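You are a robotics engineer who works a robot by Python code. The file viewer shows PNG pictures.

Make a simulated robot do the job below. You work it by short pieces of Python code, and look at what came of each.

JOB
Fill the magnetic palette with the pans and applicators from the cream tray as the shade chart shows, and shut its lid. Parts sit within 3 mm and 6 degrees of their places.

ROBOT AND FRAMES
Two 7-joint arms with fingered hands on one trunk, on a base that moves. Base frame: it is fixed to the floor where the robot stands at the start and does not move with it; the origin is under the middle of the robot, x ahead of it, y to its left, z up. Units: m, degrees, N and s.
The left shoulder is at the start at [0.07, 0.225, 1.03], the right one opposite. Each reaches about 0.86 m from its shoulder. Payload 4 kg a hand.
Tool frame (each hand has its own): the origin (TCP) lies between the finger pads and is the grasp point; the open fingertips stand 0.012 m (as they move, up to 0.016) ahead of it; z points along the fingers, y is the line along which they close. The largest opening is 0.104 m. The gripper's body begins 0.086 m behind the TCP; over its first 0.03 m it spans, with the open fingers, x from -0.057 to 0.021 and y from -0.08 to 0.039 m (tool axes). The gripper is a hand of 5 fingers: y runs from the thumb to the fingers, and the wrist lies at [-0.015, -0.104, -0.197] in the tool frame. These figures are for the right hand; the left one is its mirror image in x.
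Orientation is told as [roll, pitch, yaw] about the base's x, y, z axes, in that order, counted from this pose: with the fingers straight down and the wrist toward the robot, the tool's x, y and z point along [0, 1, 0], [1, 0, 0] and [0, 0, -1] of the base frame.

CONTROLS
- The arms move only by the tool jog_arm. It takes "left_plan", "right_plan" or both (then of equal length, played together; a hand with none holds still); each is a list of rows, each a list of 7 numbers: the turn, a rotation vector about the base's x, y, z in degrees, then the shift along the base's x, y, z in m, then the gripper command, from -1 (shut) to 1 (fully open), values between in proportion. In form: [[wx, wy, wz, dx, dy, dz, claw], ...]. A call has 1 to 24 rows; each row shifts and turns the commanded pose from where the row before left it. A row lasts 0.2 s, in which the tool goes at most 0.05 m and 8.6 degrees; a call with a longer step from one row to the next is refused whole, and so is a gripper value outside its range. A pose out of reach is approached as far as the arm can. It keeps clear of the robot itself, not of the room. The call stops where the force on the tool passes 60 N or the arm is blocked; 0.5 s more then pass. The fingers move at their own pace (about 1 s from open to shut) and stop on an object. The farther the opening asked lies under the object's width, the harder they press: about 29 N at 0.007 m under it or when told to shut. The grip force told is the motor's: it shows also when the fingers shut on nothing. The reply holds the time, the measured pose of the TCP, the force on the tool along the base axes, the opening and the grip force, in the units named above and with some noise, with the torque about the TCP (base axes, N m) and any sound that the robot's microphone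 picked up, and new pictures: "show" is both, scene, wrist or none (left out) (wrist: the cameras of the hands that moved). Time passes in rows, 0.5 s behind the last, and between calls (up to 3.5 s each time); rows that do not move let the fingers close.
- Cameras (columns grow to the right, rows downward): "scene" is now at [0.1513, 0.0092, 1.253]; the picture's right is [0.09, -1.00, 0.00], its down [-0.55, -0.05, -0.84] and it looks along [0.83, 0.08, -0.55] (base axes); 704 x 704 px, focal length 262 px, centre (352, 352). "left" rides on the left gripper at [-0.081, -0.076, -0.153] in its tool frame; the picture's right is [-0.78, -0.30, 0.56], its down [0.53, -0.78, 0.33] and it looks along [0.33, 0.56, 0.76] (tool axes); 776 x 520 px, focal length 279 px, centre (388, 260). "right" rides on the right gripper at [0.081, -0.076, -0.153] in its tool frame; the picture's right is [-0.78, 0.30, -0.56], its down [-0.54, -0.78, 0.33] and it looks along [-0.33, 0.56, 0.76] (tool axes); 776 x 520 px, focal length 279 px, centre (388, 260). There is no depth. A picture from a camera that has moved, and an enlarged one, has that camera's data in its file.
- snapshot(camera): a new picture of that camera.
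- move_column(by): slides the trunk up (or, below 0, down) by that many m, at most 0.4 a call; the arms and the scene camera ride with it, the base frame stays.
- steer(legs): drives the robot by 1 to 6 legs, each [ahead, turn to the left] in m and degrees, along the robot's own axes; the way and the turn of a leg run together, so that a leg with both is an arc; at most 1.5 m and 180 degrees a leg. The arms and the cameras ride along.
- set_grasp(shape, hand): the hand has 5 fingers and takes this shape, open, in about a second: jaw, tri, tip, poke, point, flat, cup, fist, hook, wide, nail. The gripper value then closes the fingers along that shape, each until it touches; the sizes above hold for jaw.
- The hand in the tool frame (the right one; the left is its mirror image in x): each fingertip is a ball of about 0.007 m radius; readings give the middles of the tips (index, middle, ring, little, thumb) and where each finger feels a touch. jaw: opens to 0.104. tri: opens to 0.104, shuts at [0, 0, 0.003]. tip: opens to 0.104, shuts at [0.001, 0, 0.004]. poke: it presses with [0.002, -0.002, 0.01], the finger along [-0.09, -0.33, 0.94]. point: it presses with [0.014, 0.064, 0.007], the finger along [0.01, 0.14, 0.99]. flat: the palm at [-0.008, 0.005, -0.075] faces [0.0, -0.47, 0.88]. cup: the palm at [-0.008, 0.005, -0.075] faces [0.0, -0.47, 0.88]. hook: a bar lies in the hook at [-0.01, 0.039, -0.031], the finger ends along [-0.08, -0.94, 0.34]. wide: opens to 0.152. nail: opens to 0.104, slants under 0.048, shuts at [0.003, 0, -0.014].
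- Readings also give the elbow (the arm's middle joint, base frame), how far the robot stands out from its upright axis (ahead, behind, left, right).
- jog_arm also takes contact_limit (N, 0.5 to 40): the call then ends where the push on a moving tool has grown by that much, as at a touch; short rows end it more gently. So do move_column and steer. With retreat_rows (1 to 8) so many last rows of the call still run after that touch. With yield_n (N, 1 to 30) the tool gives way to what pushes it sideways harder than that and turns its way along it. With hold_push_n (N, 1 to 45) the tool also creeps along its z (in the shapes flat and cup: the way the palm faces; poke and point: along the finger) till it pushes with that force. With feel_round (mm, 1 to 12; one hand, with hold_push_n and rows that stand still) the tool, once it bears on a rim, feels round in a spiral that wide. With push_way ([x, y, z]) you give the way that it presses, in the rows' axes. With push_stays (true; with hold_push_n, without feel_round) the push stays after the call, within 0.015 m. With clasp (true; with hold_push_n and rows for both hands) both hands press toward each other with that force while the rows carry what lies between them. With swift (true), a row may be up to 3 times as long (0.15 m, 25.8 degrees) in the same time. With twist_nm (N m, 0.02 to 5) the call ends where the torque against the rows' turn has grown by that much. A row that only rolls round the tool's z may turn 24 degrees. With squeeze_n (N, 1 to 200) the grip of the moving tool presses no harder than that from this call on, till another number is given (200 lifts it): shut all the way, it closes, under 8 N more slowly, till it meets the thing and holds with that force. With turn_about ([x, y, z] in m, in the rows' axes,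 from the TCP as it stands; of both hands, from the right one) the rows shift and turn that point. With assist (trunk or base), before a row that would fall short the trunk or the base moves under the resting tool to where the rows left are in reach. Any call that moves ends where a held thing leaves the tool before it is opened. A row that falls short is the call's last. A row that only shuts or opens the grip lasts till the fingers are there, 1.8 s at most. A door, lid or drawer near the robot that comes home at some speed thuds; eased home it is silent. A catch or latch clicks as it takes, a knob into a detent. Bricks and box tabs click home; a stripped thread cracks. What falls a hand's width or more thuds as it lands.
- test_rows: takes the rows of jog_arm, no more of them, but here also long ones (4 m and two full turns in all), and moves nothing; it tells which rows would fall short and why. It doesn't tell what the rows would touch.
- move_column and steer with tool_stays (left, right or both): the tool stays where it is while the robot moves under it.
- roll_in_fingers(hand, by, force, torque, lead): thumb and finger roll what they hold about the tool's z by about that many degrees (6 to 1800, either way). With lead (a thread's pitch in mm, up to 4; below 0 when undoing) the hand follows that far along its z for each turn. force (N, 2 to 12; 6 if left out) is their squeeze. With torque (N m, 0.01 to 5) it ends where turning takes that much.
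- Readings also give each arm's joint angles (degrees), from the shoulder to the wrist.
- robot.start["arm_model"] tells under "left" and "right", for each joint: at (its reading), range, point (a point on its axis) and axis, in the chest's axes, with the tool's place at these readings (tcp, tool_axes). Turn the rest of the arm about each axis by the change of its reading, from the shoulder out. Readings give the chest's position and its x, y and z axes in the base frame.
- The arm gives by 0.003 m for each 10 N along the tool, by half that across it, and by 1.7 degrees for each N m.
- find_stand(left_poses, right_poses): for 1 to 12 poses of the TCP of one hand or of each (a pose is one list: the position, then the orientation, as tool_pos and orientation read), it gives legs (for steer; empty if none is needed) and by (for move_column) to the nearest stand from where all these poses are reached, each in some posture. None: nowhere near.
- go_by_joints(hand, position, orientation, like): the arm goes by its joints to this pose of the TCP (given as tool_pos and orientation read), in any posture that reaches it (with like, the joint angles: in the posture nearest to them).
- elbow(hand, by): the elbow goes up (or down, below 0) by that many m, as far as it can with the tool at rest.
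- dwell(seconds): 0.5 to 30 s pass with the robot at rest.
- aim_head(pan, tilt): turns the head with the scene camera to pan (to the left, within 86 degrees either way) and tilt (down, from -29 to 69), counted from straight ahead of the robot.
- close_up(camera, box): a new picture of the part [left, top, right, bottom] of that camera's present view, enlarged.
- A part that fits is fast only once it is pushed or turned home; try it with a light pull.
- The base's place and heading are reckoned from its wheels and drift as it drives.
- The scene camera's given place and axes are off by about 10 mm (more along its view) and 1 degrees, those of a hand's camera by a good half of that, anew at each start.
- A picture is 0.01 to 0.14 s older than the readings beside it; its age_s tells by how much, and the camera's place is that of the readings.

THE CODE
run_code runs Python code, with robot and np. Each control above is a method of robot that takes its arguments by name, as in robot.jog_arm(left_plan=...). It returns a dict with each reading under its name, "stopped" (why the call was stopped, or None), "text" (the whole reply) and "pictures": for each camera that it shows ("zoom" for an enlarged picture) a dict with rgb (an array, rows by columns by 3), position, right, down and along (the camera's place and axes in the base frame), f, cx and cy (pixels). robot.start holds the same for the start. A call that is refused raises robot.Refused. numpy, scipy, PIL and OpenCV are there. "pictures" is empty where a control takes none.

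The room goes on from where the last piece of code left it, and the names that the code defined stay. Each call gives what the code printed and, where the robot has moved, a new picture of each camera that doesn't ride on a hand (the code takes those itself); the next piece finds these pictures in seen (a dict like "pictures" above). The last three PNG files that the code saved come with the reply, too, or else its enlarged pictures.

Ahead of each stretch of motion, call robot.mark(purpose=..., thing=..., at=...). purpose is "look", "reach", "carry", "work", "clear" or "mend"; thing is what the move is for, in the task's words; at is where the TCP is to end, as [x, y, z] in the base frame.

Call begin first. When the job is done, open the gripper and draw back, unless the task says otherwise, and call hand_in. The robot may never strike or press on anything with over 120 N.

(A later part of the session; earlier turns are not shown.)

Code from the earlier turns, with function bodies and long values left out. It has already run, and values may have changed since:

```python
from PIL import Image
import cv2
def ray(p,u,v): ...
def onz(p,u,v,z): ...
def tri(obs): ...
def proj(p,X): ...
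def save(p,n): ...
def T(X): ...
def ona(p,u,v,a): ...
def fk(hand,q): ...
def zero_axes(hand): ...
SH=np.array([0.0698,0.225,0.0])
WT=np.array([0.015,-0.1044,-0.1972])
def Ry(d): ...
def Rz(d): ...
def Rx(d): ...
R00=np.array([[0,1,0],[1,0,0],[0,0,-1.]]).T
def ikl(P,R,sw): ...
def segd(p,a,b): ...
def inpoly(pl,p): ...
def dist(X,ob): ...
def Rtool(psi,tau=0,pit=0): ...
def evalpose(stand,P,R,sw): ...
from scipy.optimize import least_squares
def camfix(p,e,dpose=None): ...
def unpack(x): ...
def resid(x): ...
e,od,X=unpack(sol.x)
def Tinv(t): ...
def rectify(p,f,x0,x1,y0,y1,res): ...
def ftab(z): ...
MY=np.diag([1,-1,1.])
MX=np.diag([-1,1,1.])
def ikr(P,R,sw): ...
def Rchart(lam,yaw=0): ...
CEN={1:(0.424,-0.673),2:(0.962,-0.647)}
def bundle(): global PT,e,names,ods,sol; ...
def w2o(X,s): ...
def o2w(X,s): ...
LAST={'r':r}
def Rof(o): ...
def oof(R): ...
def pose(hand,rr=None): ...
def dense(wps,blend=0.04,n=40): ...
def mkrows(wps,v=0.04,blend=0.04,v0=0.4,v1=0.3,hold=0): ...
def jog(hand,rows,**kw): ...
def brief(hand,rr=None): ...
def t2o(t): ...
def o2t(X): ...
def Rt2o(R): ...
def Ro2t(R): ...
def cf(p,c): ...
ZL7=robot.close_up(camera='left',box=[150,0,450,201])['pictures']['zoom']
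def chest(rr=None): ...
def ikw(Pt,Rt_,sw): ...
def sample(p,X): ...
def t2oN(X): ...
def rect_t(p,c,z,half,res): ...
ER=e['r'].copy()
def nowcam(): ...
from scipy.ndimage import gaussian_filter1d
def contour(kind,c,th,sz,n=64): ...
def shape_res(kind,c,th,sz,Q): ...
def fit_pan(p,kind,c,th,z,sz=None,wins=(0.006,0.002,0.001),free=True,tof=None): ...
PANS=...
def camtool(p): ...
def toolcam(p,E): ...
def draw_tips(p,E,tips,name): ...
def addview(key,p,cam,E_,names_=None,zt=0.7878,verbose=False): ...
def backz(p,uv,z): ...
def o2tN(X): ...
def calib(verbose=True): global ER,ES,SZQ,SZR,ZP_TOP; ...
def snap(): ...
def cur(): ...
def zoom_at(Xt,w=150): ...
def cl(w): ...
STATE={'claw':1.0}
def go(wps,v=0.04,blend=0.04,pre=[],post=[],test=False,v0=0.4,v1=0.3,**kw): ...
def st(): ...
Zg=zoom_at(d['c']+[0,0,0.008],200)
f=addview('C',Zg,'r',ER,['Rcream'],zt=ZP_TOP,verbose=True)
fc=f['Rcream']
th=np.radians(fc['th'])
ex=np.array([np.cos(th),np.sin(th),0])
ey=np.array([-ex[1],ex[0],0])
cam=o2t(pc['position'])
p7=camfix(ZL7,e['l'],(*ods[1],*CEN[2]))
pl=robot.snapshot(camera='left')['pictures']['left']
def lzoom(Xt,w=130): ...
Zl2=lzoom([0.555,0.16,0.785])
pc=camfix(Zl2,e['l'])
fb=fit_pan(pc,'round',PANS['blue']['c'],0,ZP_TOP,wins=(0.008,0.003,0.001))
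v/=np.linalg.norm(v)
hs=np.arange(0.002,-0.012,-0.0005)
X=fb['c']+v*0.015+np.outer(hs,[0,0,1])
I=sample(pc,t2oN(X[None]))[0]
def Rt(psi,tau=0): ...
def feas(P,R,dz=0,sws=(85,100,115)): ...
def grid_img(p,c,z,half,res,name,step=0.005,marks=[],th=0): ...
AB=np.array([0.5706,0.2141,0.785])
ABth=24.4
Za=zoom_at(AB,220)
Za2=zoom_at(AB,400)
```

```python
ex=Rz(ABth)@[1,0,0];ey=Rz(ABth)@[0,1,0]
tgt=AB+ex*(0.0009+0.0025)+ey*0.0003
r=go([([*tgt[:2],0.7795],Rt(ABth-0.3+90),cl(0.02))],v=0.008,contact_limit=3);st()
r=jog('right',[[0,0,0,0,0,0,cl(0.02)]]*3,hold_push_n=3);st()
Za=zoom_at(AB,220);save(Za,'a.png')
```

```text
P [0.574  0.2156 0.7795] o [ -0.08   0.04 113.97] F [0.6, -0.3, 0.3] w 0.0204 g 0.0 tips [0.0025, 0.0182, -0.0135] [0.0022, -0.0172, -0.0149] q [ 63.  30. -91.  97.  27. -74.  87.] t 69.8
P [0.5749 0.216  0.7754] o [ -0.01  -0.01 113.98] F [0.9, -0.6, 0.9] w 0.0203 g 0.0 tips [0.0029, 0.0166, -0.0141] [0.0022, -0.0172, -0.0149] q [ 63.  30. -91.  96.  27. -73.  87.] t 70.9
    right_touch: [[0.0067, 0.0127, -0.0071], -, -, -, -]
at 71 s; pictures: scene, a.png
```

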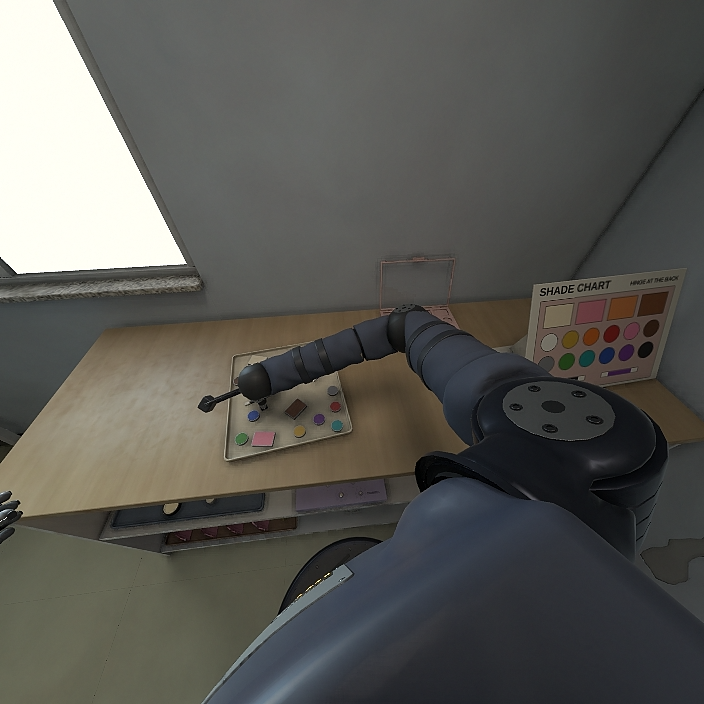

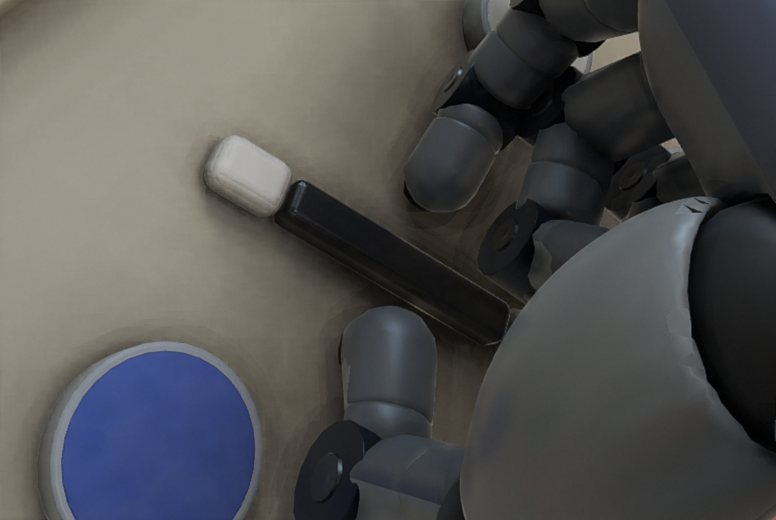

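```python
r=jog('right',[[0,0,0,0,0,0,-1]]*2,hold_push_n=3,squeeze_n=5);STATE['claw']=-1;st()
Za=zoom_at(AB,220);save(Za,'a.png')
```

```text
P [0.5748 0.216  0.7753] o [ -0.01  -0.02 113.88] F [0.3, 0.1, 2.5] w 0.0053 g 5.3 tips [0.0041, 0.0076, -0.0137] [0.0027, -0.0112, -0.0142] q [ 62.  30. -91.  96.  27. -73.  87.] t 72.6
    right_touch: [[0.0044, 0.0068, -0.0099], -, -, -, [0.0017, -0.005, -0.0142]]
at 73 s; pictures: scene, a.png
```

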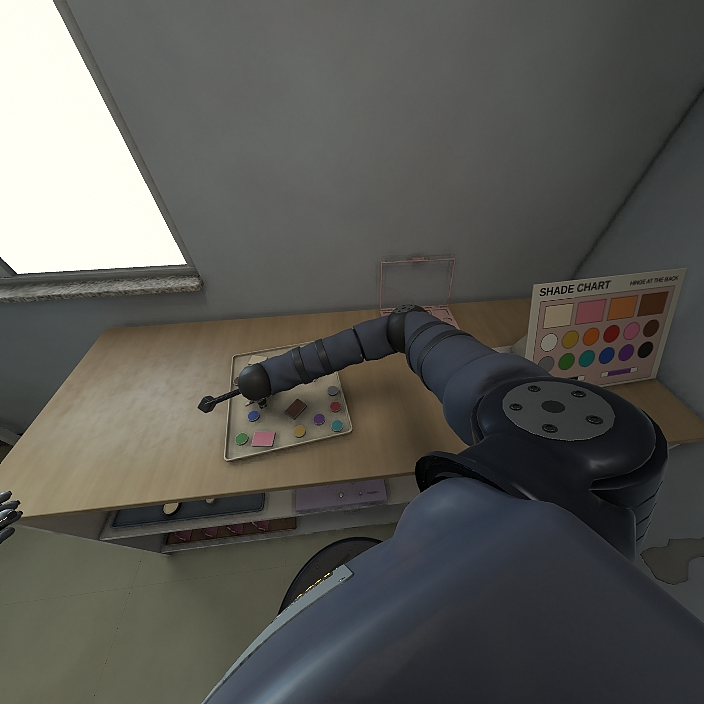

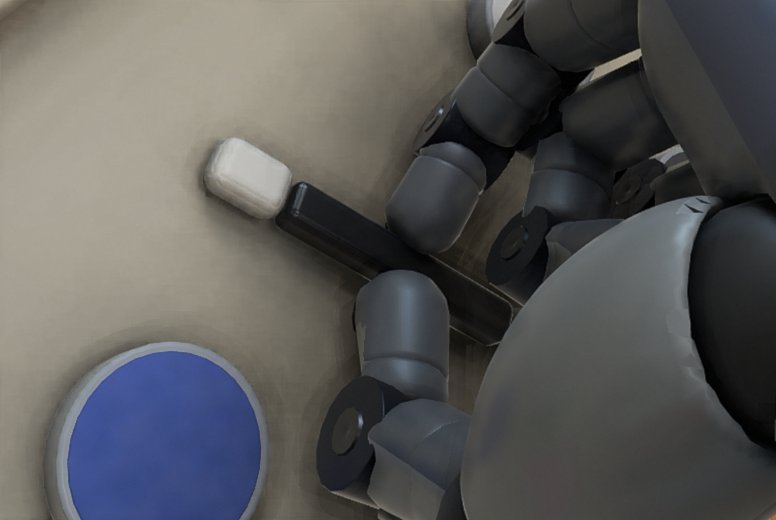

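```python
PAL=dict(c=np.array([1.081,0.452]),th=-0.85,z=0.788)
def palxy(l,P=None):
    P=P or PAL;return P['c']+np.asarray(l)@Rz(P['th'])[:2,:2].T
WELL={}
for i,n in enumerate(['white','yellow','orange','red','pink','brown']): WELL[n]=('round',np.array([-0.1+0.04*i,0.02]))
for i,n in enumerate(['gray','green','teal','blue','purple','black']): WELL[n]=('round',np.array([-0.1+0.04*i,-0.02]))
for i,n in enumerate(['Rcream','Rpink','Rorange','Rbrown']): WELL[n]=('rect',np.array([-0.09+0.06*i,0.064]))
WELL['Ablack']=('slot',np.array([-0.055,-0.057]));WELL['Apurple']=('slot',np.array([0.055,-0.057]))
w=palxy(WELL['Ablack'][1]);tg=np.array([w[0]+0.003,w[1],0.795])
robot.mark(purpose='carry',thing='black applicator',at=t2o([*tg[:2],0.782]).tolist())
P,R=cur();Rw=Rt(89.2)
wp=[(P+[0,0,0.05],R,-1),(tg+[0,0,0.035],Rw,-1),(tg,Rw,-1)]
print(go(wp,test=True,v=0.045,v0=0.2))
r=go(wp,v=0.045,v0=0.18,v1=0.2);st()
Za=zoom_at([*w,0.79],300);save(Za,'a.png');save(LAST['p'],'b.png')
```

```text
every row is in reach
right fingertips at the last pose, as now bent (base frame): [[1.389, -0.031, 0.809], [1.398, -0.046, 0.848], [1.412, -0.054, 0.855], [1.423, -0.057, 0.862], [1.385, -0.05, 0.81]]
P [1.0274 0.3965 0.7939] o [ 0.19 -0.23 89.23] F [-0.1, 0.5, 0.2] w 0.0045 g 5.4 tips [0.0034, 0.007, -0.0141] [0.0019, -0.0116, -0.0156] q [ 55.  85. -86.  92.  44. -37.  71.] t 76.2
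    right_touch: [[0.0035, 0.0026, -0.0134], -, -, -, [0.0023, -0.0056, -0.0133]]
at 76 s; pictures: scene, a.png, b.png
```

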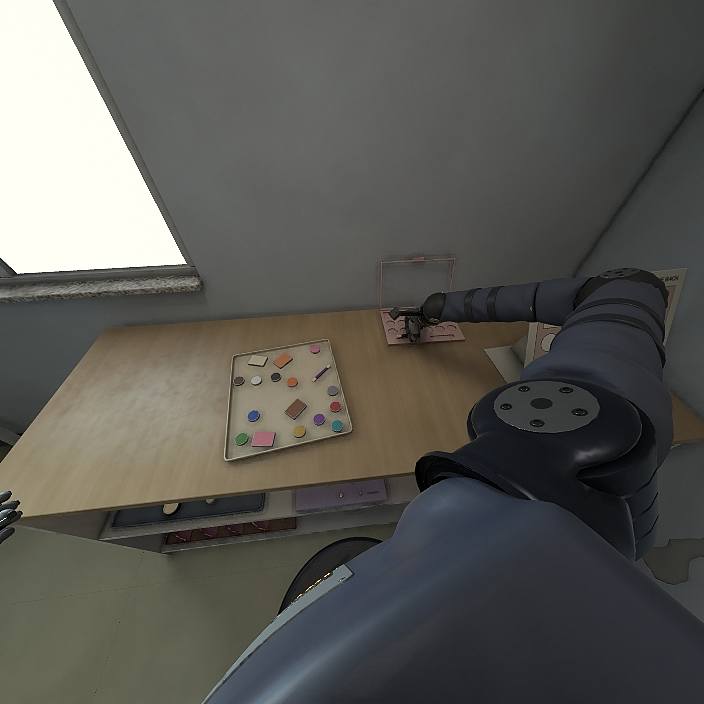

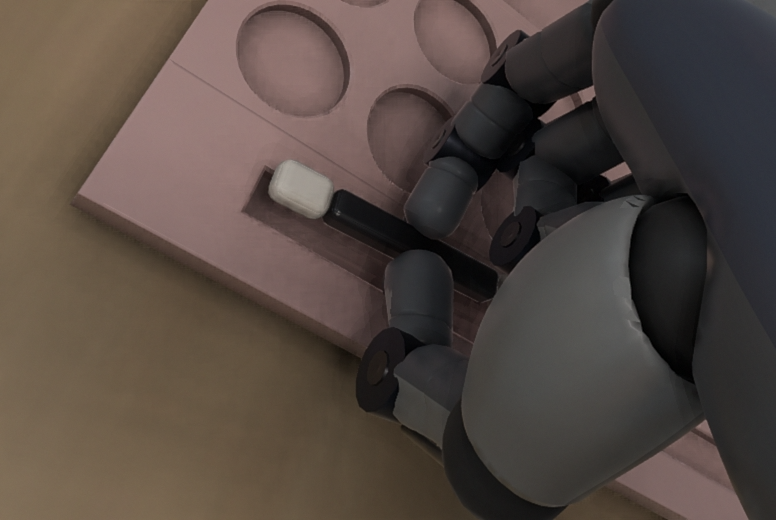

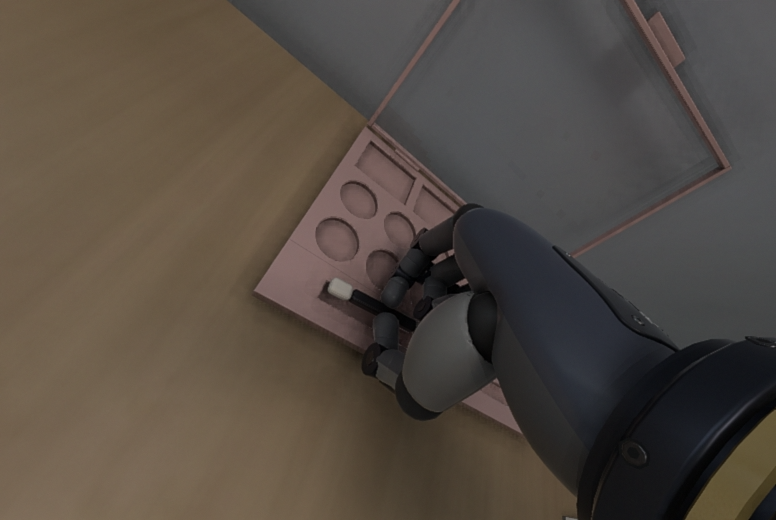

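```python
WSZ={'round':[0.016],'rect':[0.026,0.019],'slot':[0.0393,0.0062]}
def well_contours(names_=None):
    out=[]
    for n,(k,l) in WELL.items():
        if names_ is not None and n not in names_: continue
        P,N=contour('round' if k=='round' else 'rect',l,0,WSZ[k],n=48);out.append((n,P,N))
    return out
def fit_pal(ps,P0=None,wins=(0.004,0.0015,0.001),freez=True,skip=(),show=None,freeth=True):
    """ps: corrected pictures taken from one pose"""
    Pq=dict(P0 or PAL);Pq['c']=np.array(Pq['c'],float)
    cs=well_contours([n for n in WELL if n not in skip]);Pl=np.vstack([c[1] for c in cs]);Nl=np.vstack([c[2] for c in cs]);who=sum([[c[0]]*len(c[1]) for c in cs],[])
    for win in wins:
        s=np.arange(win+0.0005,-win-0.0005,-0.00005);obs=[]
        for p in ps:
            X=palxy(Pl[:,None,:]+Nl[:,None,:]*s[None,:,None],Pq);X=np.dstack([X,np.full(X.shape[:2],Pq['z'])])
            I=sample(p,t2oN(X));ok=~np.isnan(I).any((1,2));I=np.nan_to_num(I)
            G=-gaussian_filter1d(np.log(I.mean(2)+5),3,axis=1,order=1)
            o=I[:,:8].mean(1);pinkness=(o[:,0]/(o[:,1]+1));pb=o[:,2]/(o[:,1]+1);i_=I[:,-8:].mean(1)
            ok&=(pinkness>1.15)&(pinkness<1.6)&(pb>0.92)&(pb<1.1)&(i_[:,0]/(i_[:,1]+1)>1.15)&(i_[:,0]/(i_[:,1]+1)<1.7)&(i_[:,2]/(i_[:,1]+1)>0.88)&(i_[:,2]/(i_[:,1]+1)<1.12)
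            uv=[];idx=[]
            for i in np.where(ok)[0]:
                g=G[i];j=np.argmax(g[6:-6])+6
                if g[j]>0.006: uv.append(proj(p,t2o(X[i,j])));idx.append(i)
            if idx: obs.append((p,np.array(uv),np.array(idx)))
        def f(x):
            Q=dict(c=x[:2],th=x[2]);res=[]
            for p,uv,idx in obs:
                L=(o2tN(backz(p,uv,x[3]))[:,:2]-x[:2])@Rz(x[2])[:2,:2];d=np.zeros(len(L))
                for n in set(who[i] for i in idx):
                    m=np.array([who[i]==n for i in idx]);k,l=WELL[n]
                    d[m]=shape_res('round',l,0,WSZ[k],L[m]) if k=='round' else ((L[m]-Pl[idx[m]])*Nl[idx[m]]).sum(1)
                res.append((d-x[4])*1000)
            return np.r_[np.concatenate(res),(x[3]-Z0_)*(300 if freez else 1e5),(x[2]-TH0_)*(0.3 if freeth else 100),x[4]*2000]
        Z0_=(P0 or PAL)['z'];TH0_=(P0 or PAL)['th']
        x=least_squares(f,[*Pq['c'],Pq['th'],Pq['z'],0],loss='soft_l1',f_scale=0.3,x_scale=[1e-3,1e-3,1,1e-3,1e-3]).x
        x=least_squares(f,x,loss='cauchy',f_scale=0.2,x_scale=[1e-3,1e-3,1,1e-3,1e-3]).x
        Pq.update(c=x[:2],th=x[2],z=x[3],grow=x[4]);rs=f(x)[:-3]
    inl=np.abs(rs)<0.4;Pq['n']=int(inl.sum());Pq['N']=len(rs);Pq['rms']=float(np.sqrt(np.mean(rs[inl]**2)))
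    Pq['Q']=np.vstack([o2tN(backz(p,uv,Pq['z'])) for p,uv,idx in obs])
    return Pq
def pshow(Pq): print('PAL c',Pq['c'],'th %.2f z %.4f grow %.2f n %d/%d rms %.2f'%(Pq['th'],Pq['z'],Pq['grow']*1000,Pq['n'],Pq['N'],Pq['rms']))
Zb=zoom_at([1.0,0.46,0.788],260);pcs=[camfix(Zb,ER)]
Pq=fit_pal(pcs);pshow(Pq)
cs=well_contours()
grid_img(pcs[0],palxy([-0.07,0.01],Pq),Pq['z'],(0.065,0.09),0.00015,'a.png',step=0,marks=[Pq['Q']],th=Pq['th'])
```

```text
PAL c [1.0816 0.4499] th -1.06 z 0.7901 grow -0.36 n 244/260 rms 0.13
at 76 s; pictures: a.png
```

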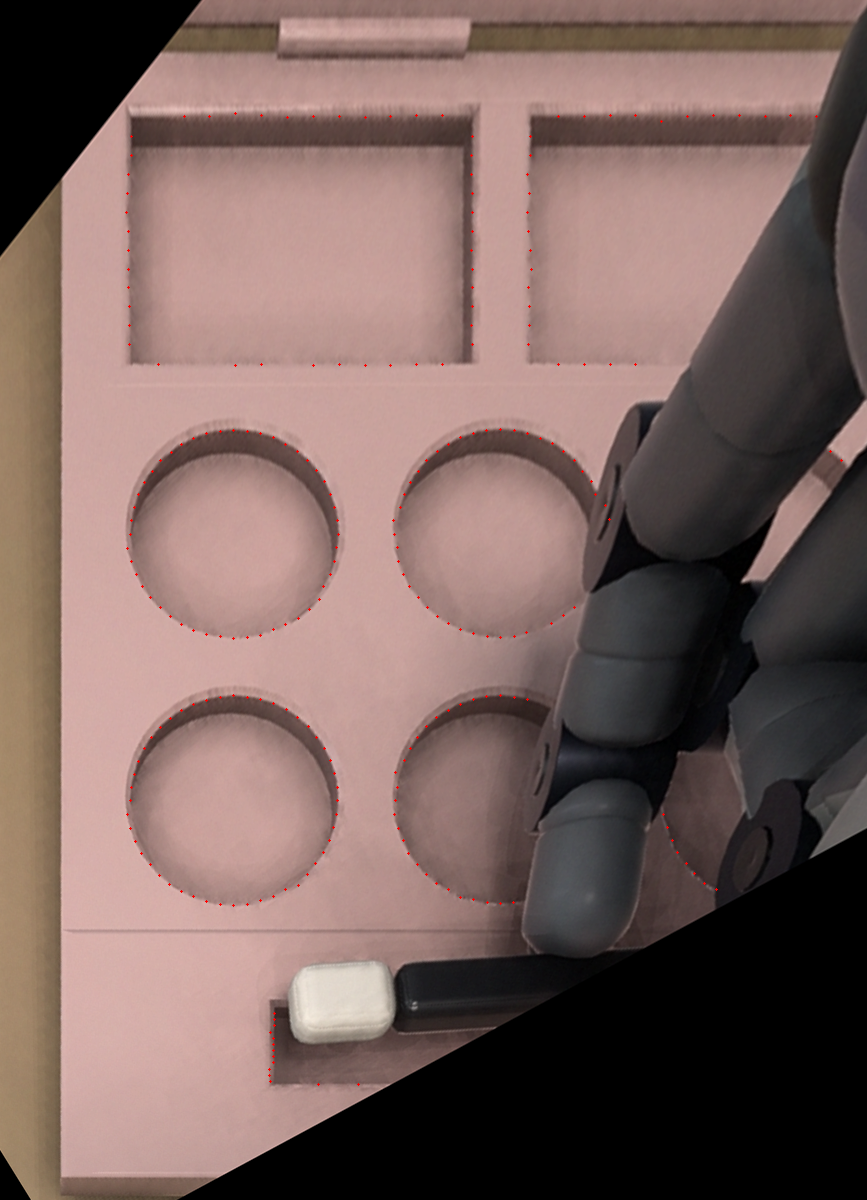

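```python
WSZ={'round':[0.01565],'rect':[0.02565,0.01865],'slot':[0.039,0.0058]}
def tool_img(p,zt,half,res,name,step=0.005):
    q=toolcam(p,ER)
    im=rectify(q,lambda A,B:np.stack([-A,B,np.full_like(A,zt)],-1),-half[0],half[0],-half[1],half[1],res)
    im=np.clip(im.astype(float)*1.6,0,255).astype(np.uint8);H,W_=im.shape[:2];ov=im.copy()
    for k in range(-int(half[0]/step),int(half[0]/step)+1):
        x=int(round((k*step+half[0])/res));cv2.line(ov,(x,0),(x,H),(255,255,0) if k==0 else (0,255,0),1)
    for k in range(-int(half[1]/step),int(half[1]/step)+1):
        y=int(round((half[1]-k*step)/res));cv2.line(ov,(0,y),(W_,y),(255,255,0) if k==0 else (0,255,0),1)
    im=(im*0.7+ov*0.3).astype(np.uint8)
    if name: Image.fromarray(im).save(name)
    return im
Zc3=zoom_at([1.025,0.396,0.80],150)
tool_img(Zc3,-0.0098,(0.05,0.02),0.0001,'a.png')
P,R=cur();Pq=fit_pal([camfix(Zb,ER),camfix(Za,ER)]);pshow(Pq)
w=palxy(WELL['Ablack'][1],Pq);print(w,P, (R.T@(np.r_[w,0.8]-P)))
grid_img(camfix(Za,ER),w,Pq['z'],(0.05,0.02),0.0001,'b.png',th=Pq['th'])
pl=robot.snapshot(camera='left')['pictures']['left'];save(lzoom([1.025,0.396,0.80],100),'c.png')
```

```text
PAL c [1.0816 0.4499] th -1.04 z 0.7901 grow -0.01 n 380/411 rms 0.14
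[1.0256 0.3939] [1.0274 0.3965 0.7939] [ 0.0018 -0.0026 -0.0061]
at 76 s; pictures: a.png, b.png, c.png
```

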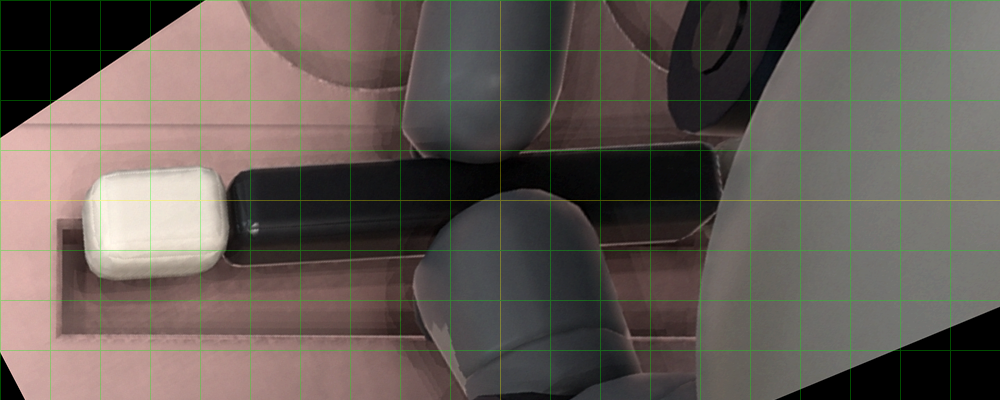

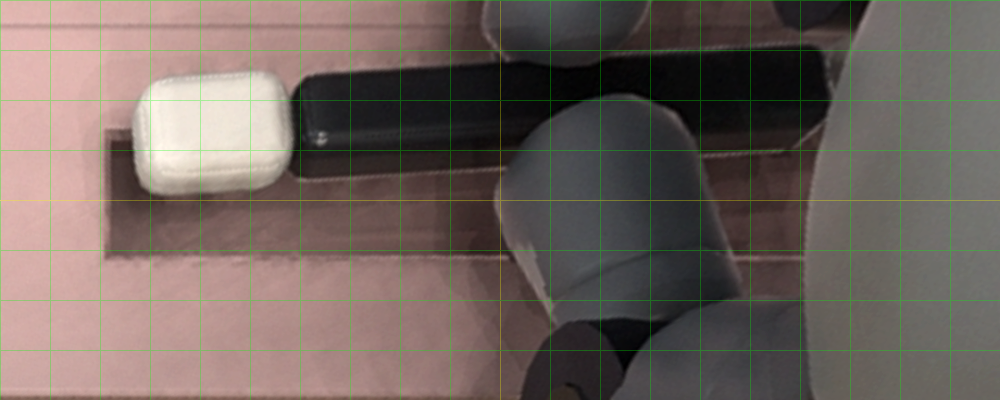

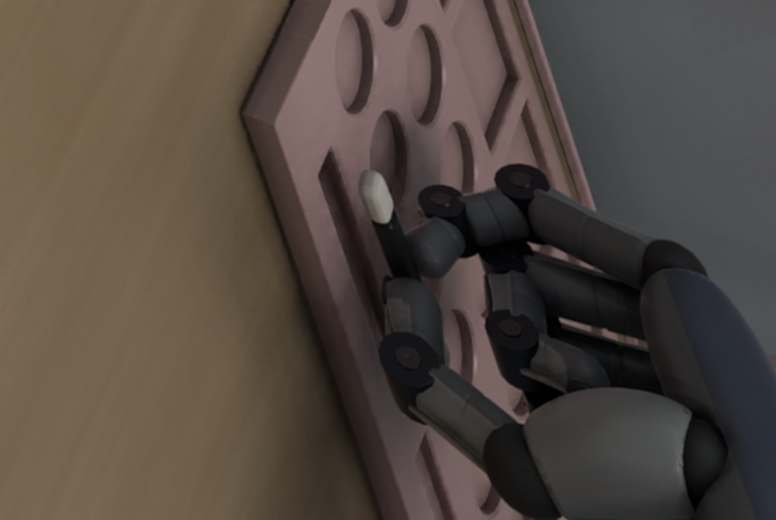

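```python
Zl3=lzoom([1.025,0.396,0.80],100);pcl=camfix(Zl3,e['l'])
for nm,l,uv in [('FL corner',(-0.126,-0.077),(245,116)),('slot FL',(-0.0945,-0.0635),(319,172)),('slot BL',(-0.0945,-0.0505),(333,147))]:
    print(nm,proj(pcl,t2o([*palxy(l,Pq),0.7908])),uv)
Pt,Rr=camtool(Zc3);qc=toolcam(Zc3,ER)
for dz in (-0.004,-0.002,0,0.002,0.004):
    out=[]
    for xy,zt in [((0.0345,-0.0023),-0.0098+dz),((0.003,-0.0004),-0.0098)]:
        X=np.array([*xy,-0.0098]);X=qc['position']+(X-qc['position'])*(zt-qc['position'][2])/(-0.0098-qc['position'][2])
        out.append(proj(pcl,Pt+Rr@X))
    print(dz,out)
Image.fromarray(cv2.resize(Zl3['rgb'][130:330,290:490],None,fx=4,fy=4,interpolation=cv2.INTER_CUBIC)*2).save('a.png')
```

```text
FL corner [278.4107 118.4611] (245, 116)
slot FL [321.1228 169.9321] (319, 172)
slot BL [334.2574 139.3758] (333, 147)
-0.004 [array([388.4966, 195.3895]), array([407.3702, 266.3717])]
-0.002 [array([383.0829, 192.0261]), array([407.3702, 266.3717])]
0 [array([377.703 , 188.6838]), array([407.3702, 266.3717])]
0.002 [array([372.3568, 185.3623]), array([407.3702, 266.3717])]
0.004 [array([367.0438, 182.0616]), array([407.3702, 266.3717])]
at 76 s; pictures: a.png
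```

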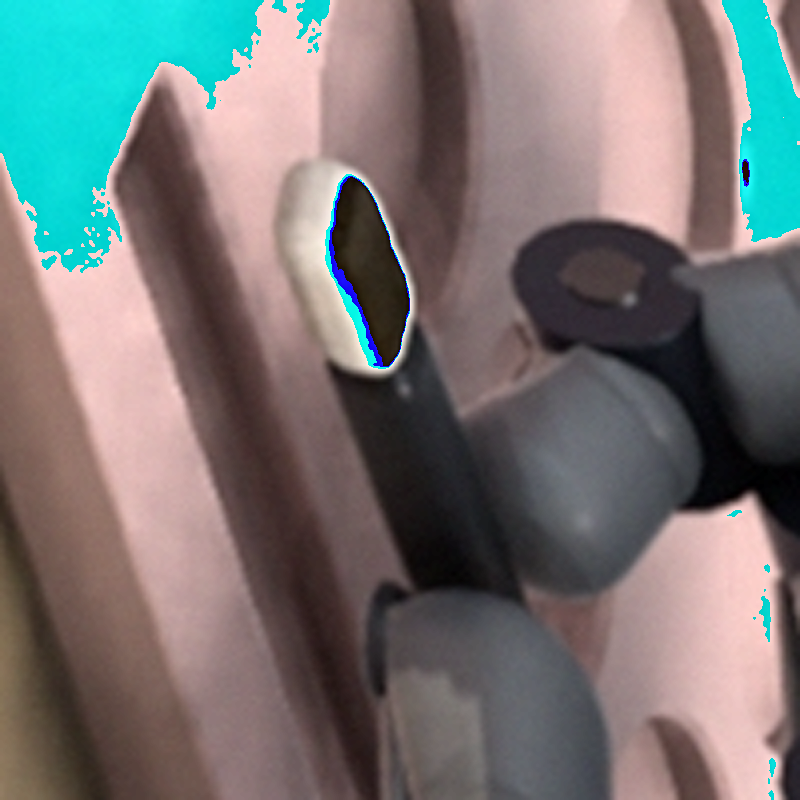

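```python
PAL=dict(c=Pq['c'].copy(),th=Pq['th'],z=Pq['z'])
Rw=Rt(90+Pq['th']-3.6);tg=np.array([1.0256,0.3943,0])-Rw@[0.0033,-0.0005,0];tg[2]=0.7845
r=go([(tg+[0,0,0.004],Rw,-1),(tg,Rw,-1)],v=0.008,blend=0.002,contact_limit=2.5);st()
Za=zoom_at([1.02,0.40,0.79],200);Zb=zoom_at([1.0,0.46,0.788],260)
Pq=fit_pal([camfix(Zb,ER),camfix(Za,ER)]);pshow(Pq)
w=palxy(WELL['Ablack'][1],Pq)
grid_img(camfix(Za,ER),w,Pq['z']+0.0007,(0.05,0.02),0.0001,'b.png',th=Pq['th']);save(Za,'a.png')
```

```text
P [1.0295 0.3929 0.7845] o [-0.17  0.44 85.44] F [-0.2, -0.1, 0.0] w 0.0045 g 4.6 tips [0.0034, 0.007, -0.0141] [0.0019, -0.0116, -0.0156] q [ 54.  84. -86.  92.  42. -40.  76.] t 77.9
    right_touch: [[0.003, 0.0022, -0.0135], -, -, -, [0.0021, -0.006, -0.0136]]
PAL c [1.0825 0.4491] th -0.99 z 0.7887 grow 0.00 n 315/352 rms 0.13
at 78 s; pictures: scene, b.png, a.png
```

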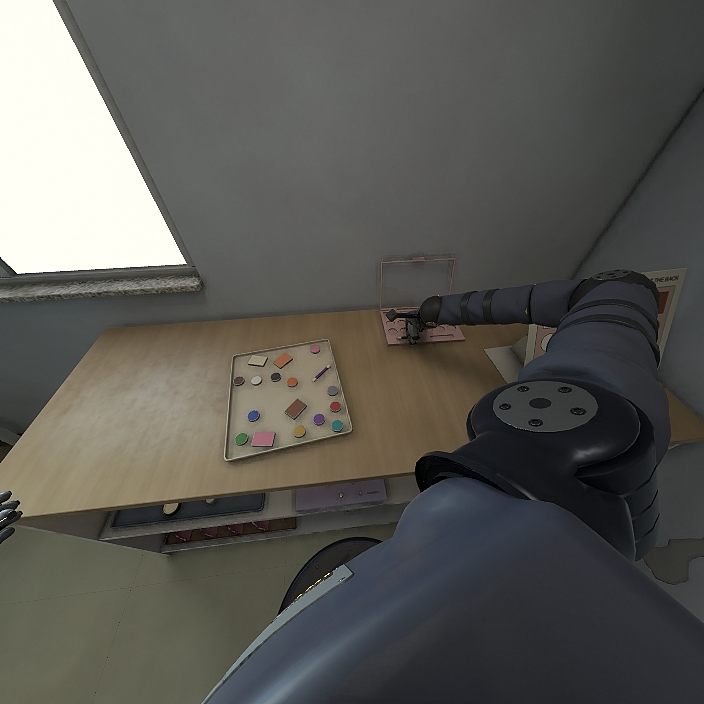

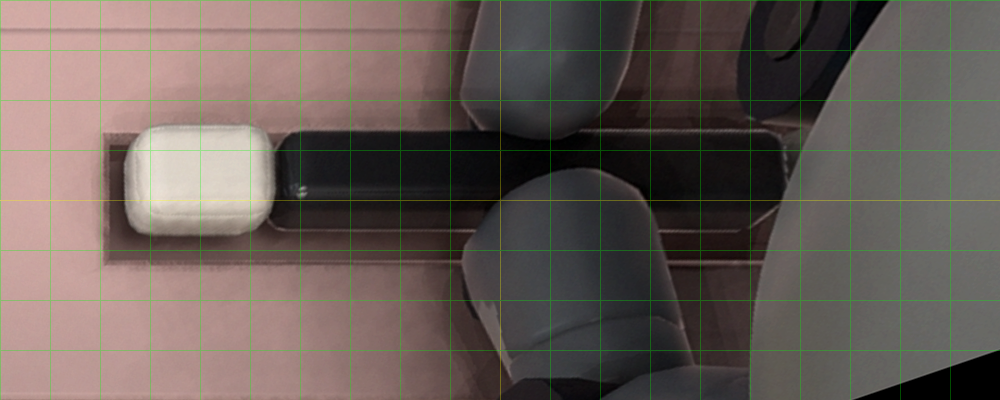

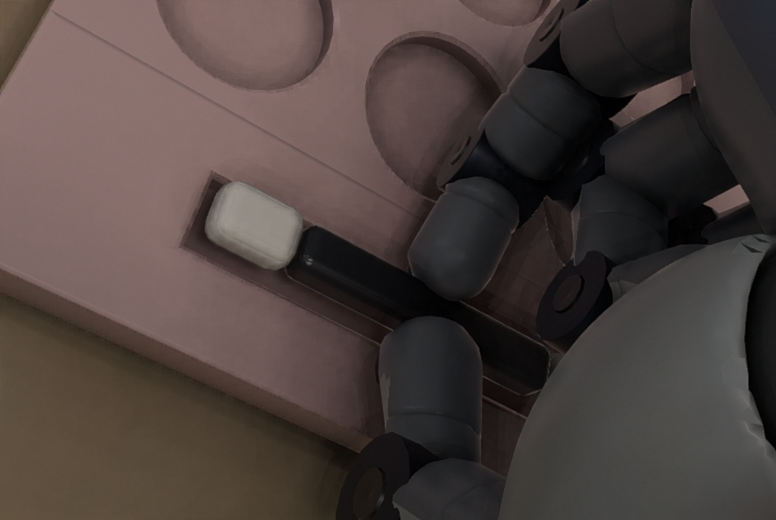

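```python
def rel(dt,claw,rot=(0,0,0)):
    A=Rt2o(np.eye(3));return [*map(float,A@np.array(rot,float)),*map(float,A@np.array(dt,float)),float(claw)]
r=jog('right',[rel([0.0002,0.0005,-0.002],-1)],contact_limit=2.5);st()
r=jog('right',[rel([0,0,0],cl(0.016))]);STATE['claw']=cl(0.016);st()
Za=zoom_at([1.02,0.40,0.79],200);save(Za,'a.png')
```

```text
P [1.0282 0.3948 0.7835] o [-0.2   0.31 85.47] F [0.5, 0.4, 1.4] w 0.0045 g 5.7 tips [0.0034, 0.007, -0.0141] [0.0028, -0.0117, -0.0152] q [ 54.  84. -86.  92.  41. -40.  76.] t 78.5
    right_touch: [[0.0044, 0.0046, -0.0097], -, -, -, [0.0029, -0.0062, -0.0142]]
P [1.0281 0.3944 0.7833] o [-0.22  0.3  85.48] F [-0.2, -1.3, 1.7] w 0.0149 g 0.1 tips [0.0035, 0.0126, -0.0143] [0.0037, -0.0155, -0.0147] q [ 54.  84. -86.  92.  41. -40.  76.] t 79.8
    right_touch: [[0.0079, 0.0165, -0.0077], -, -, -, -]
at 80 s; pictures: scene, a.png
```

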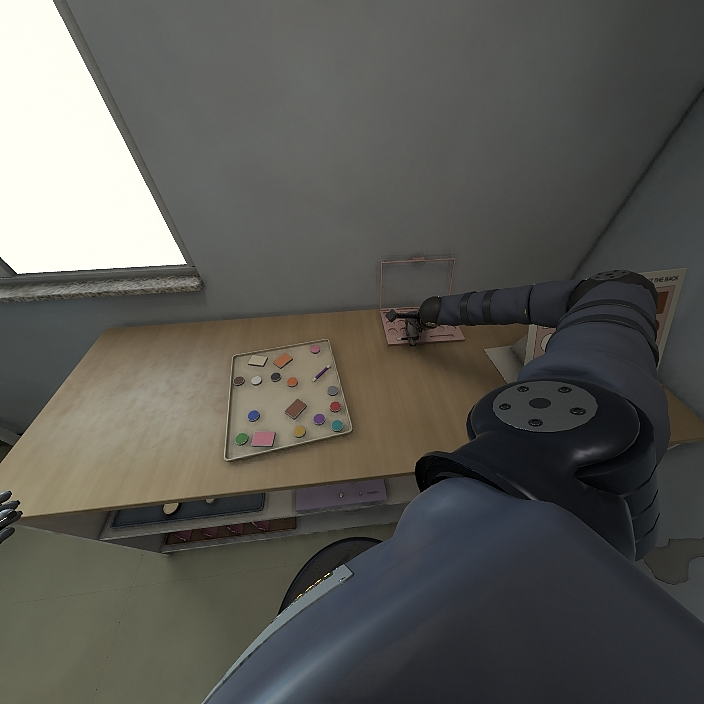

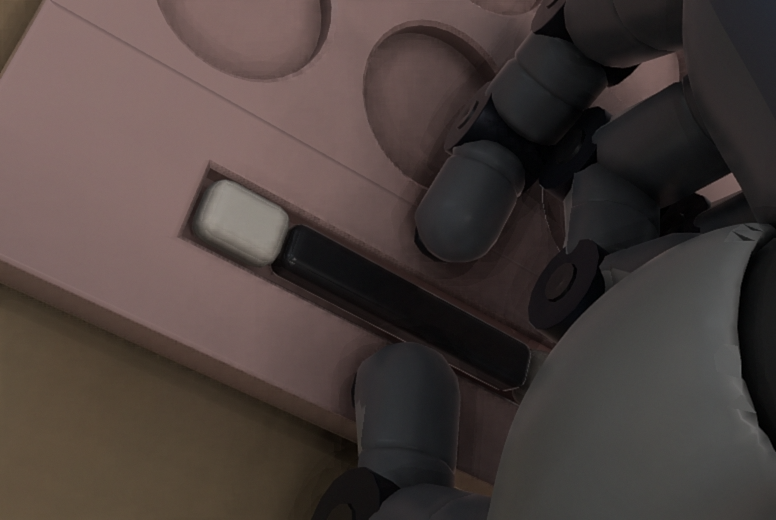

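```python
AP=np.array([0.7400,0.2835,0.785]);APth=45.8
ex=Rz(APth)@[1,0,0]
robot.mark(purpose='reach',thing='purple applicator',at=t2o([*AP[:2],0.776]).tolist())
P,R=cur();tg=np.r_[(AP+ex*0.003)[:2],0.792];Rw=Rt(APth+90);c_=cl(0.02)
r=go([(P+[0,0,0.04],R,c_),(tg+[0,0,0.03],Rw,c_),(tg,Rw,c_)],v=0.045,v0=0.25,v1=0.2);st()
Za=zoom_at(AP,200)
grid_img(camfix(Za,ER),AP,0.785,(0.05,0.02),0.0001,'b.png',th=APth)
Za2=zoom_at(AP,500);addview('E',Za2,'r',ER,zt=ZP_TOP,verbose=True);
pl=robot.snapshot(camera='left')['pictures']['left'];Zl4=lzoom([1.025,0.396,0.80],100);save(Zl4,'a.png')
```

```text
P [0.7428 0.2846 0.7913] o [ -0.06  -0.26 135.85] F [-1.1, 0.2, 0.1] w 0.0201 g 0.1 tips [0.0021, 0.018, -0.0121] [0.0031, -0.0179, -0.015] q [ 63.  64. -91. 106.  41. -41.  50.] t 82.7
E orange [0.6564 0.2594 0.7887] [-0.8  0.9] -0.0 [0.0275] 64 0.08
E gray [0.7688 0.2183 0.7887] [-0.1  0.8] -0.0 [0.0277] 64 0.03
E Rorange [0.6243 0.3442 0.7887] [-0.5  2.1] 44.6 [0.0466 0.0336] 37 0.11
at 83 s; pictures: scene, b.png, a.png
```

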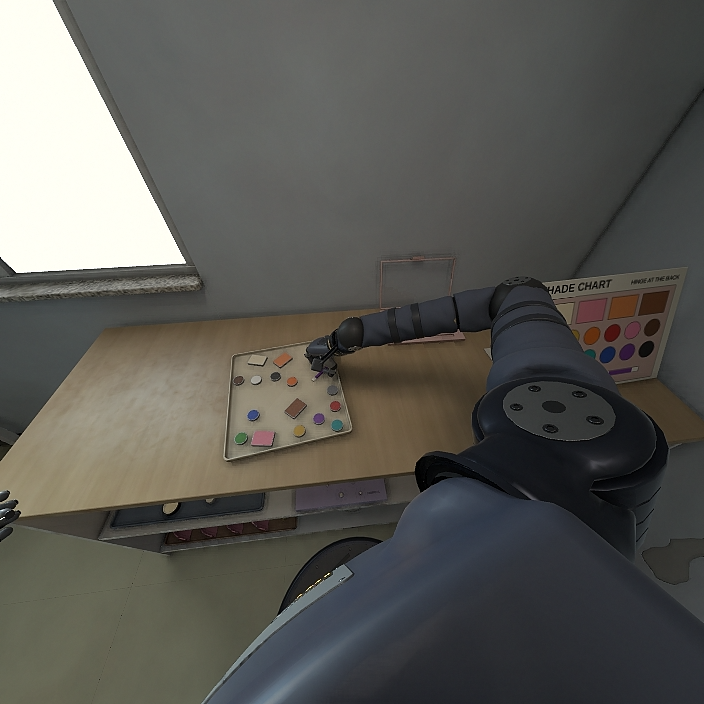

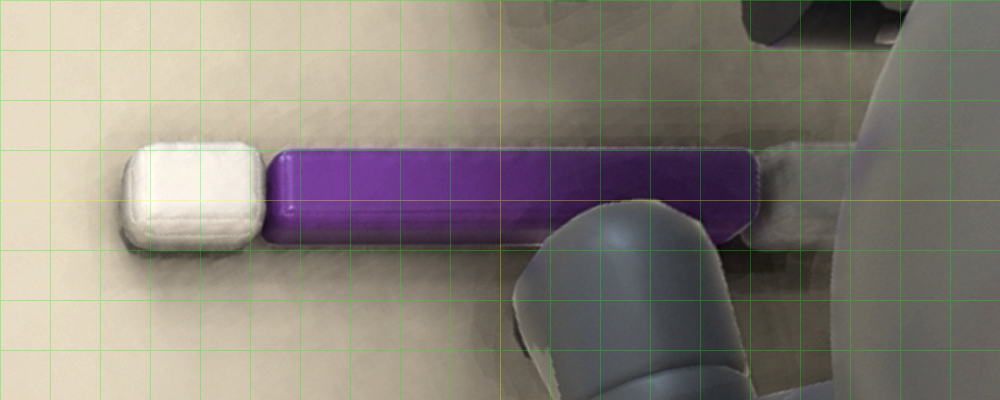

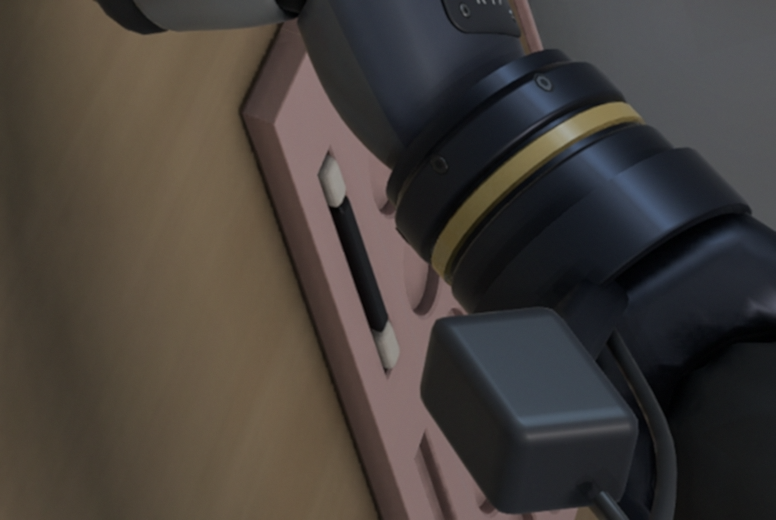

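```python
ey=Rz(APth)@[0,1,0]
tgt=AP+ex*0.0033+ey*0.0007
r=go([([*tgt[:2],0.7775],Rt(APth+90),c_)],v=0.008,contact_limit=3);st()
r=jog('right',[rel([0,0,0],c_)]*3+[rel([0,0,0],-1)]*2,hold_push_n=3,squeeze_n=5);STATE['claw']=-1;st()
if 0.002<r['right_width']<0.01:
    w=palxy(WELL['Apurple'][1]);Rw=Rt(90+PAL['th']-2);tg=np.array([w[0]+0.0033,w[1],0.792])
    robot.mark(purpose='carry',thing='purple applicator',at=t2o([*tg[:2],0.783]).tolist())
    P,R=cur()
    r=go([(P+[0,0,0.05],R,-1),(tg+[0,0,0.035],Rw,-1),(tg,Rw,-1)],v=0.045,v0=0.18,v1=0.2);st()
    print('elbow',o2t(r['right_elbow']))
    Za=zoom_at([*w,0.79],220);Zb=zoom_at([w[0]-0.03,0.46,0.788],260)
    Pq=fit_pal([camfix(Zb,ER),camfix(Za,ER)],skip=['Ablack']);pshow(Pq)
    tool_img(Za,-0.0098,(0.05,0.02),0.0001,'a.png');save(LAST['p'],'b.png')
```

```text
P [0.7419 0.2857 0.7774] o [  0.38   0.07 135.8 ] F [0.8, -1.2, 0.2] w 0.0201 g 0.0 tips [0.0021, 0.018, -0.0121] [0.0031, -0.0179, -0.015] q [ 62.  62. -91. 104.  40. -40.  50.] t 83.9
P [0.7411 0.2872 0.7755] o [  0.46  -0.07 135.81] F [-0.8, 1.4, 3.1] w 0.0073 g 2.1 tips [0.0045, 0.0088, -0.0143] [0.0035, -0.0116, -0.015] q [ 61.  62. -91. 103.  40. -39.  50.] t 85.4
    right_touch: [[0.0061, 0.0094, -0.0091], -, -, -, [0.0037, -0.0063, -0.0131]]
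P [1.1405 0.3897 0.7913] o [-0.4   0.01 87.06] F [-0.3, 0.5, 0.4] w 0.0038 g 5.0 tips [0.0039, 0.008, -0.0139] [0.0034, -0.0112, -0.0149] q [ 51.  93. -89.  84.  56. -23.  58.] t 88.7
    right_touch: [[0.0031, 0.0024, -0.0124], -, -, -, [0.0018, -0.005, -0.0125]]
elbow [1.2214 0.0515 1.1752]
PAL c [1.082  0.4498] th -1.15 z 0.7894 grow -0.00 n 441/478 rms 0.13
at 89 s; pictures: scene, a.png, b.png
```

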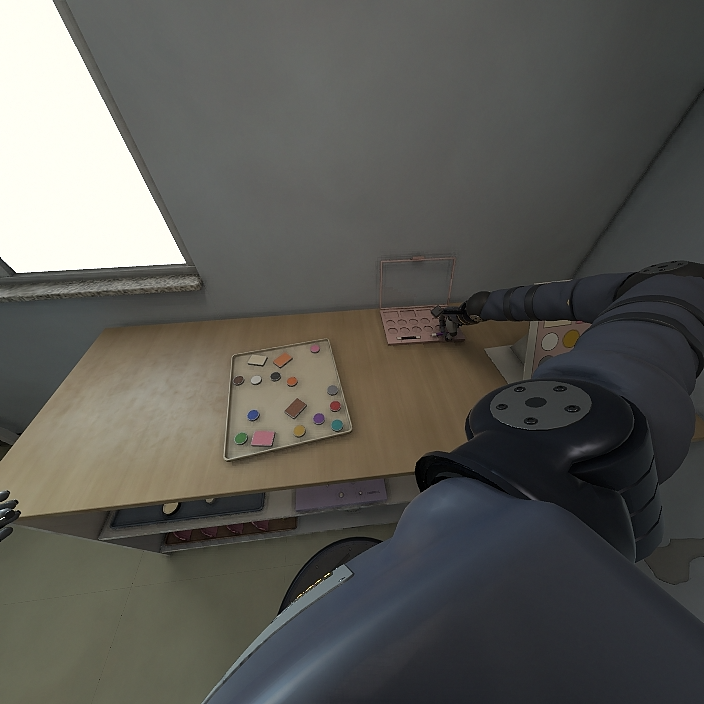

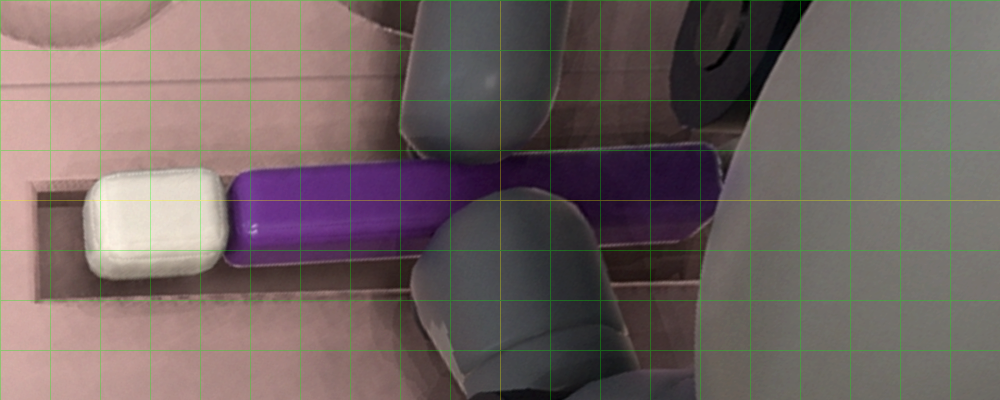

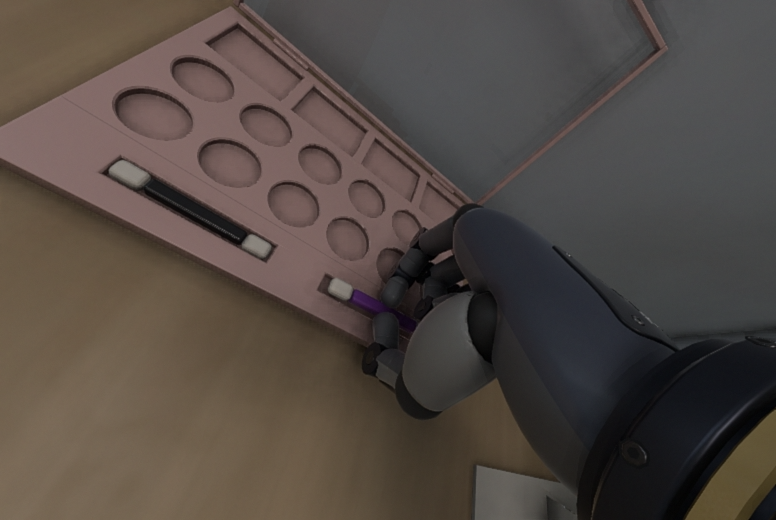

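```python
for n in ('Ablack','Apurple'): WELL[n][1][1]=-0.0568
w=palxy(WELL['Apurple'][1],Pq)
Rw=Rt(90+Pq['th']-3.6);tg=np.r_[w,0]-Rw@[0.0033,-0.0005,0];tg[2]=Pq['z']+0.0007-0.0052
r=go([(tg+[0,0,0.003],Rw,-1),(tg,Rw,-1)],v=0.006,blend=0.002,contact_limit=2.5);st()
Za=zoom_at([*w,0.79],220);Zb=zoom_at([w[0]-0.03,0.46,0.788],260)
Pq=fit_pal([camfix(Zb,ER),camfix(Za,ER)],skip=['Ablack']);pshow(Pq)
w=palxy(WELL['Apurple'][1],Pq);P,R=cur();print('offset',(P+R@[0.0033,-0.0005,-0.0066]-np.r_[w,Pq['z']+0.0007])*1000)
grid_img(camfix(Za,ER),w,Pq['z']+0.0007,(0.05,0.02),0.0001,'b.png',th=Pq['th']);
```

```text
P [1.1383 0.3935 0.7833] o [ 0.11  0.02 84.91] F [-0.1, -0.5, -0.7] w 0.0038 g 5.0 tips [0.0039, 0.008, -0.0139] [0.0034, -0.0112, -0.0149] q [ 50.  92. -89.  84.  54. -24.  62.] t 90.1
    right_touch: [[0.0028, 0.0024, -0.0118], -, -, -, [0.0016, -0.0049, -0.013]]
PAL c [1.0813 0.4501] th -1.21 z 0.7870 grow 0.01 n 411/441 rms 0.14
offset [-0.0382  1.1323  2.1938]
at 90 s; pictures: scene, b.png
```

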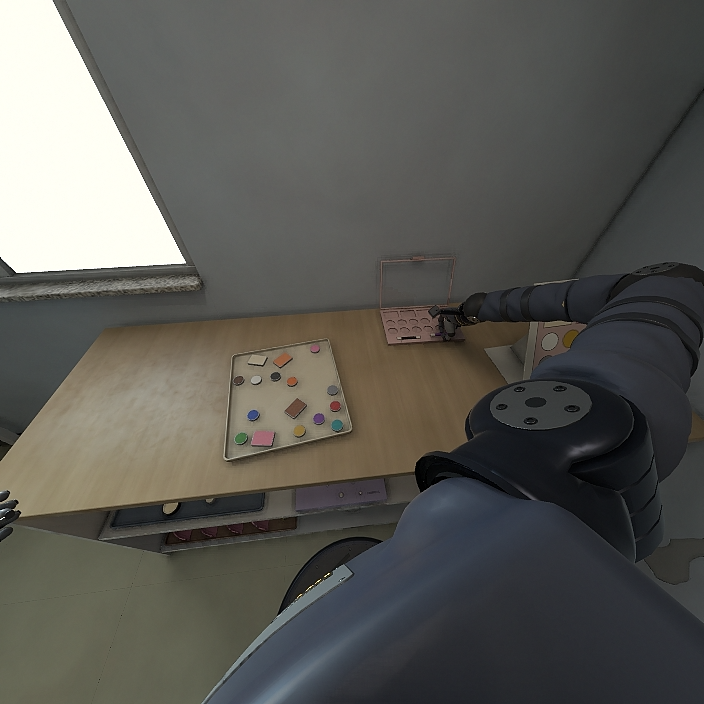

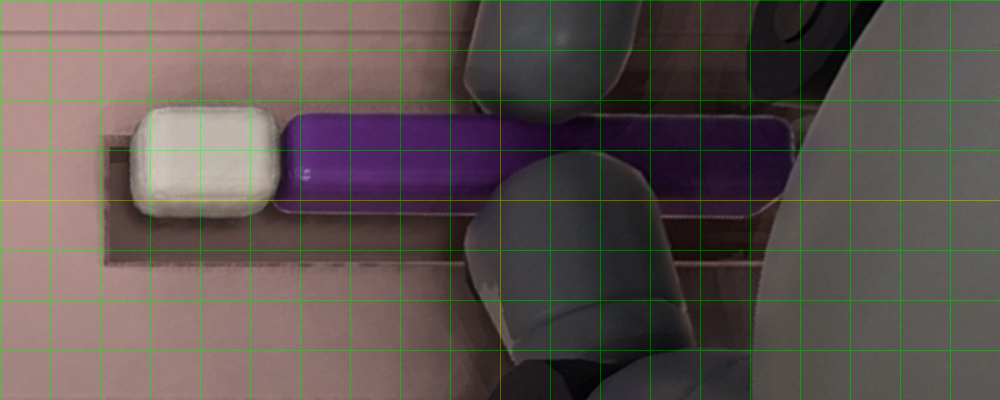

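```python
r=jog('right',[rel([0,-0.0009,-0.0012],-1,(0,0,0.3)),rel([0,0,0],-1),rel([0,0,0],-1),rel([0,0,0],cl(0.016))]);STATE['claw']=cl(0.016);st()
Za=zoom_at([*w,0.79],220);save(Za,'a.png')
```

```text
P [1.1379 0.3927 0.7837] o [ 0.12  0.02 85.44] F [0.6, -0.7, 0.2] w 0.0159 g 0.0 tips [0.003, 0.015, -0.013] [0.0018, -0.0168, -0.0156] q [ 50.  92. -89.  84.  54. -24.  61.] t 92.0
at 92 s; pictures: scene, a.png
```

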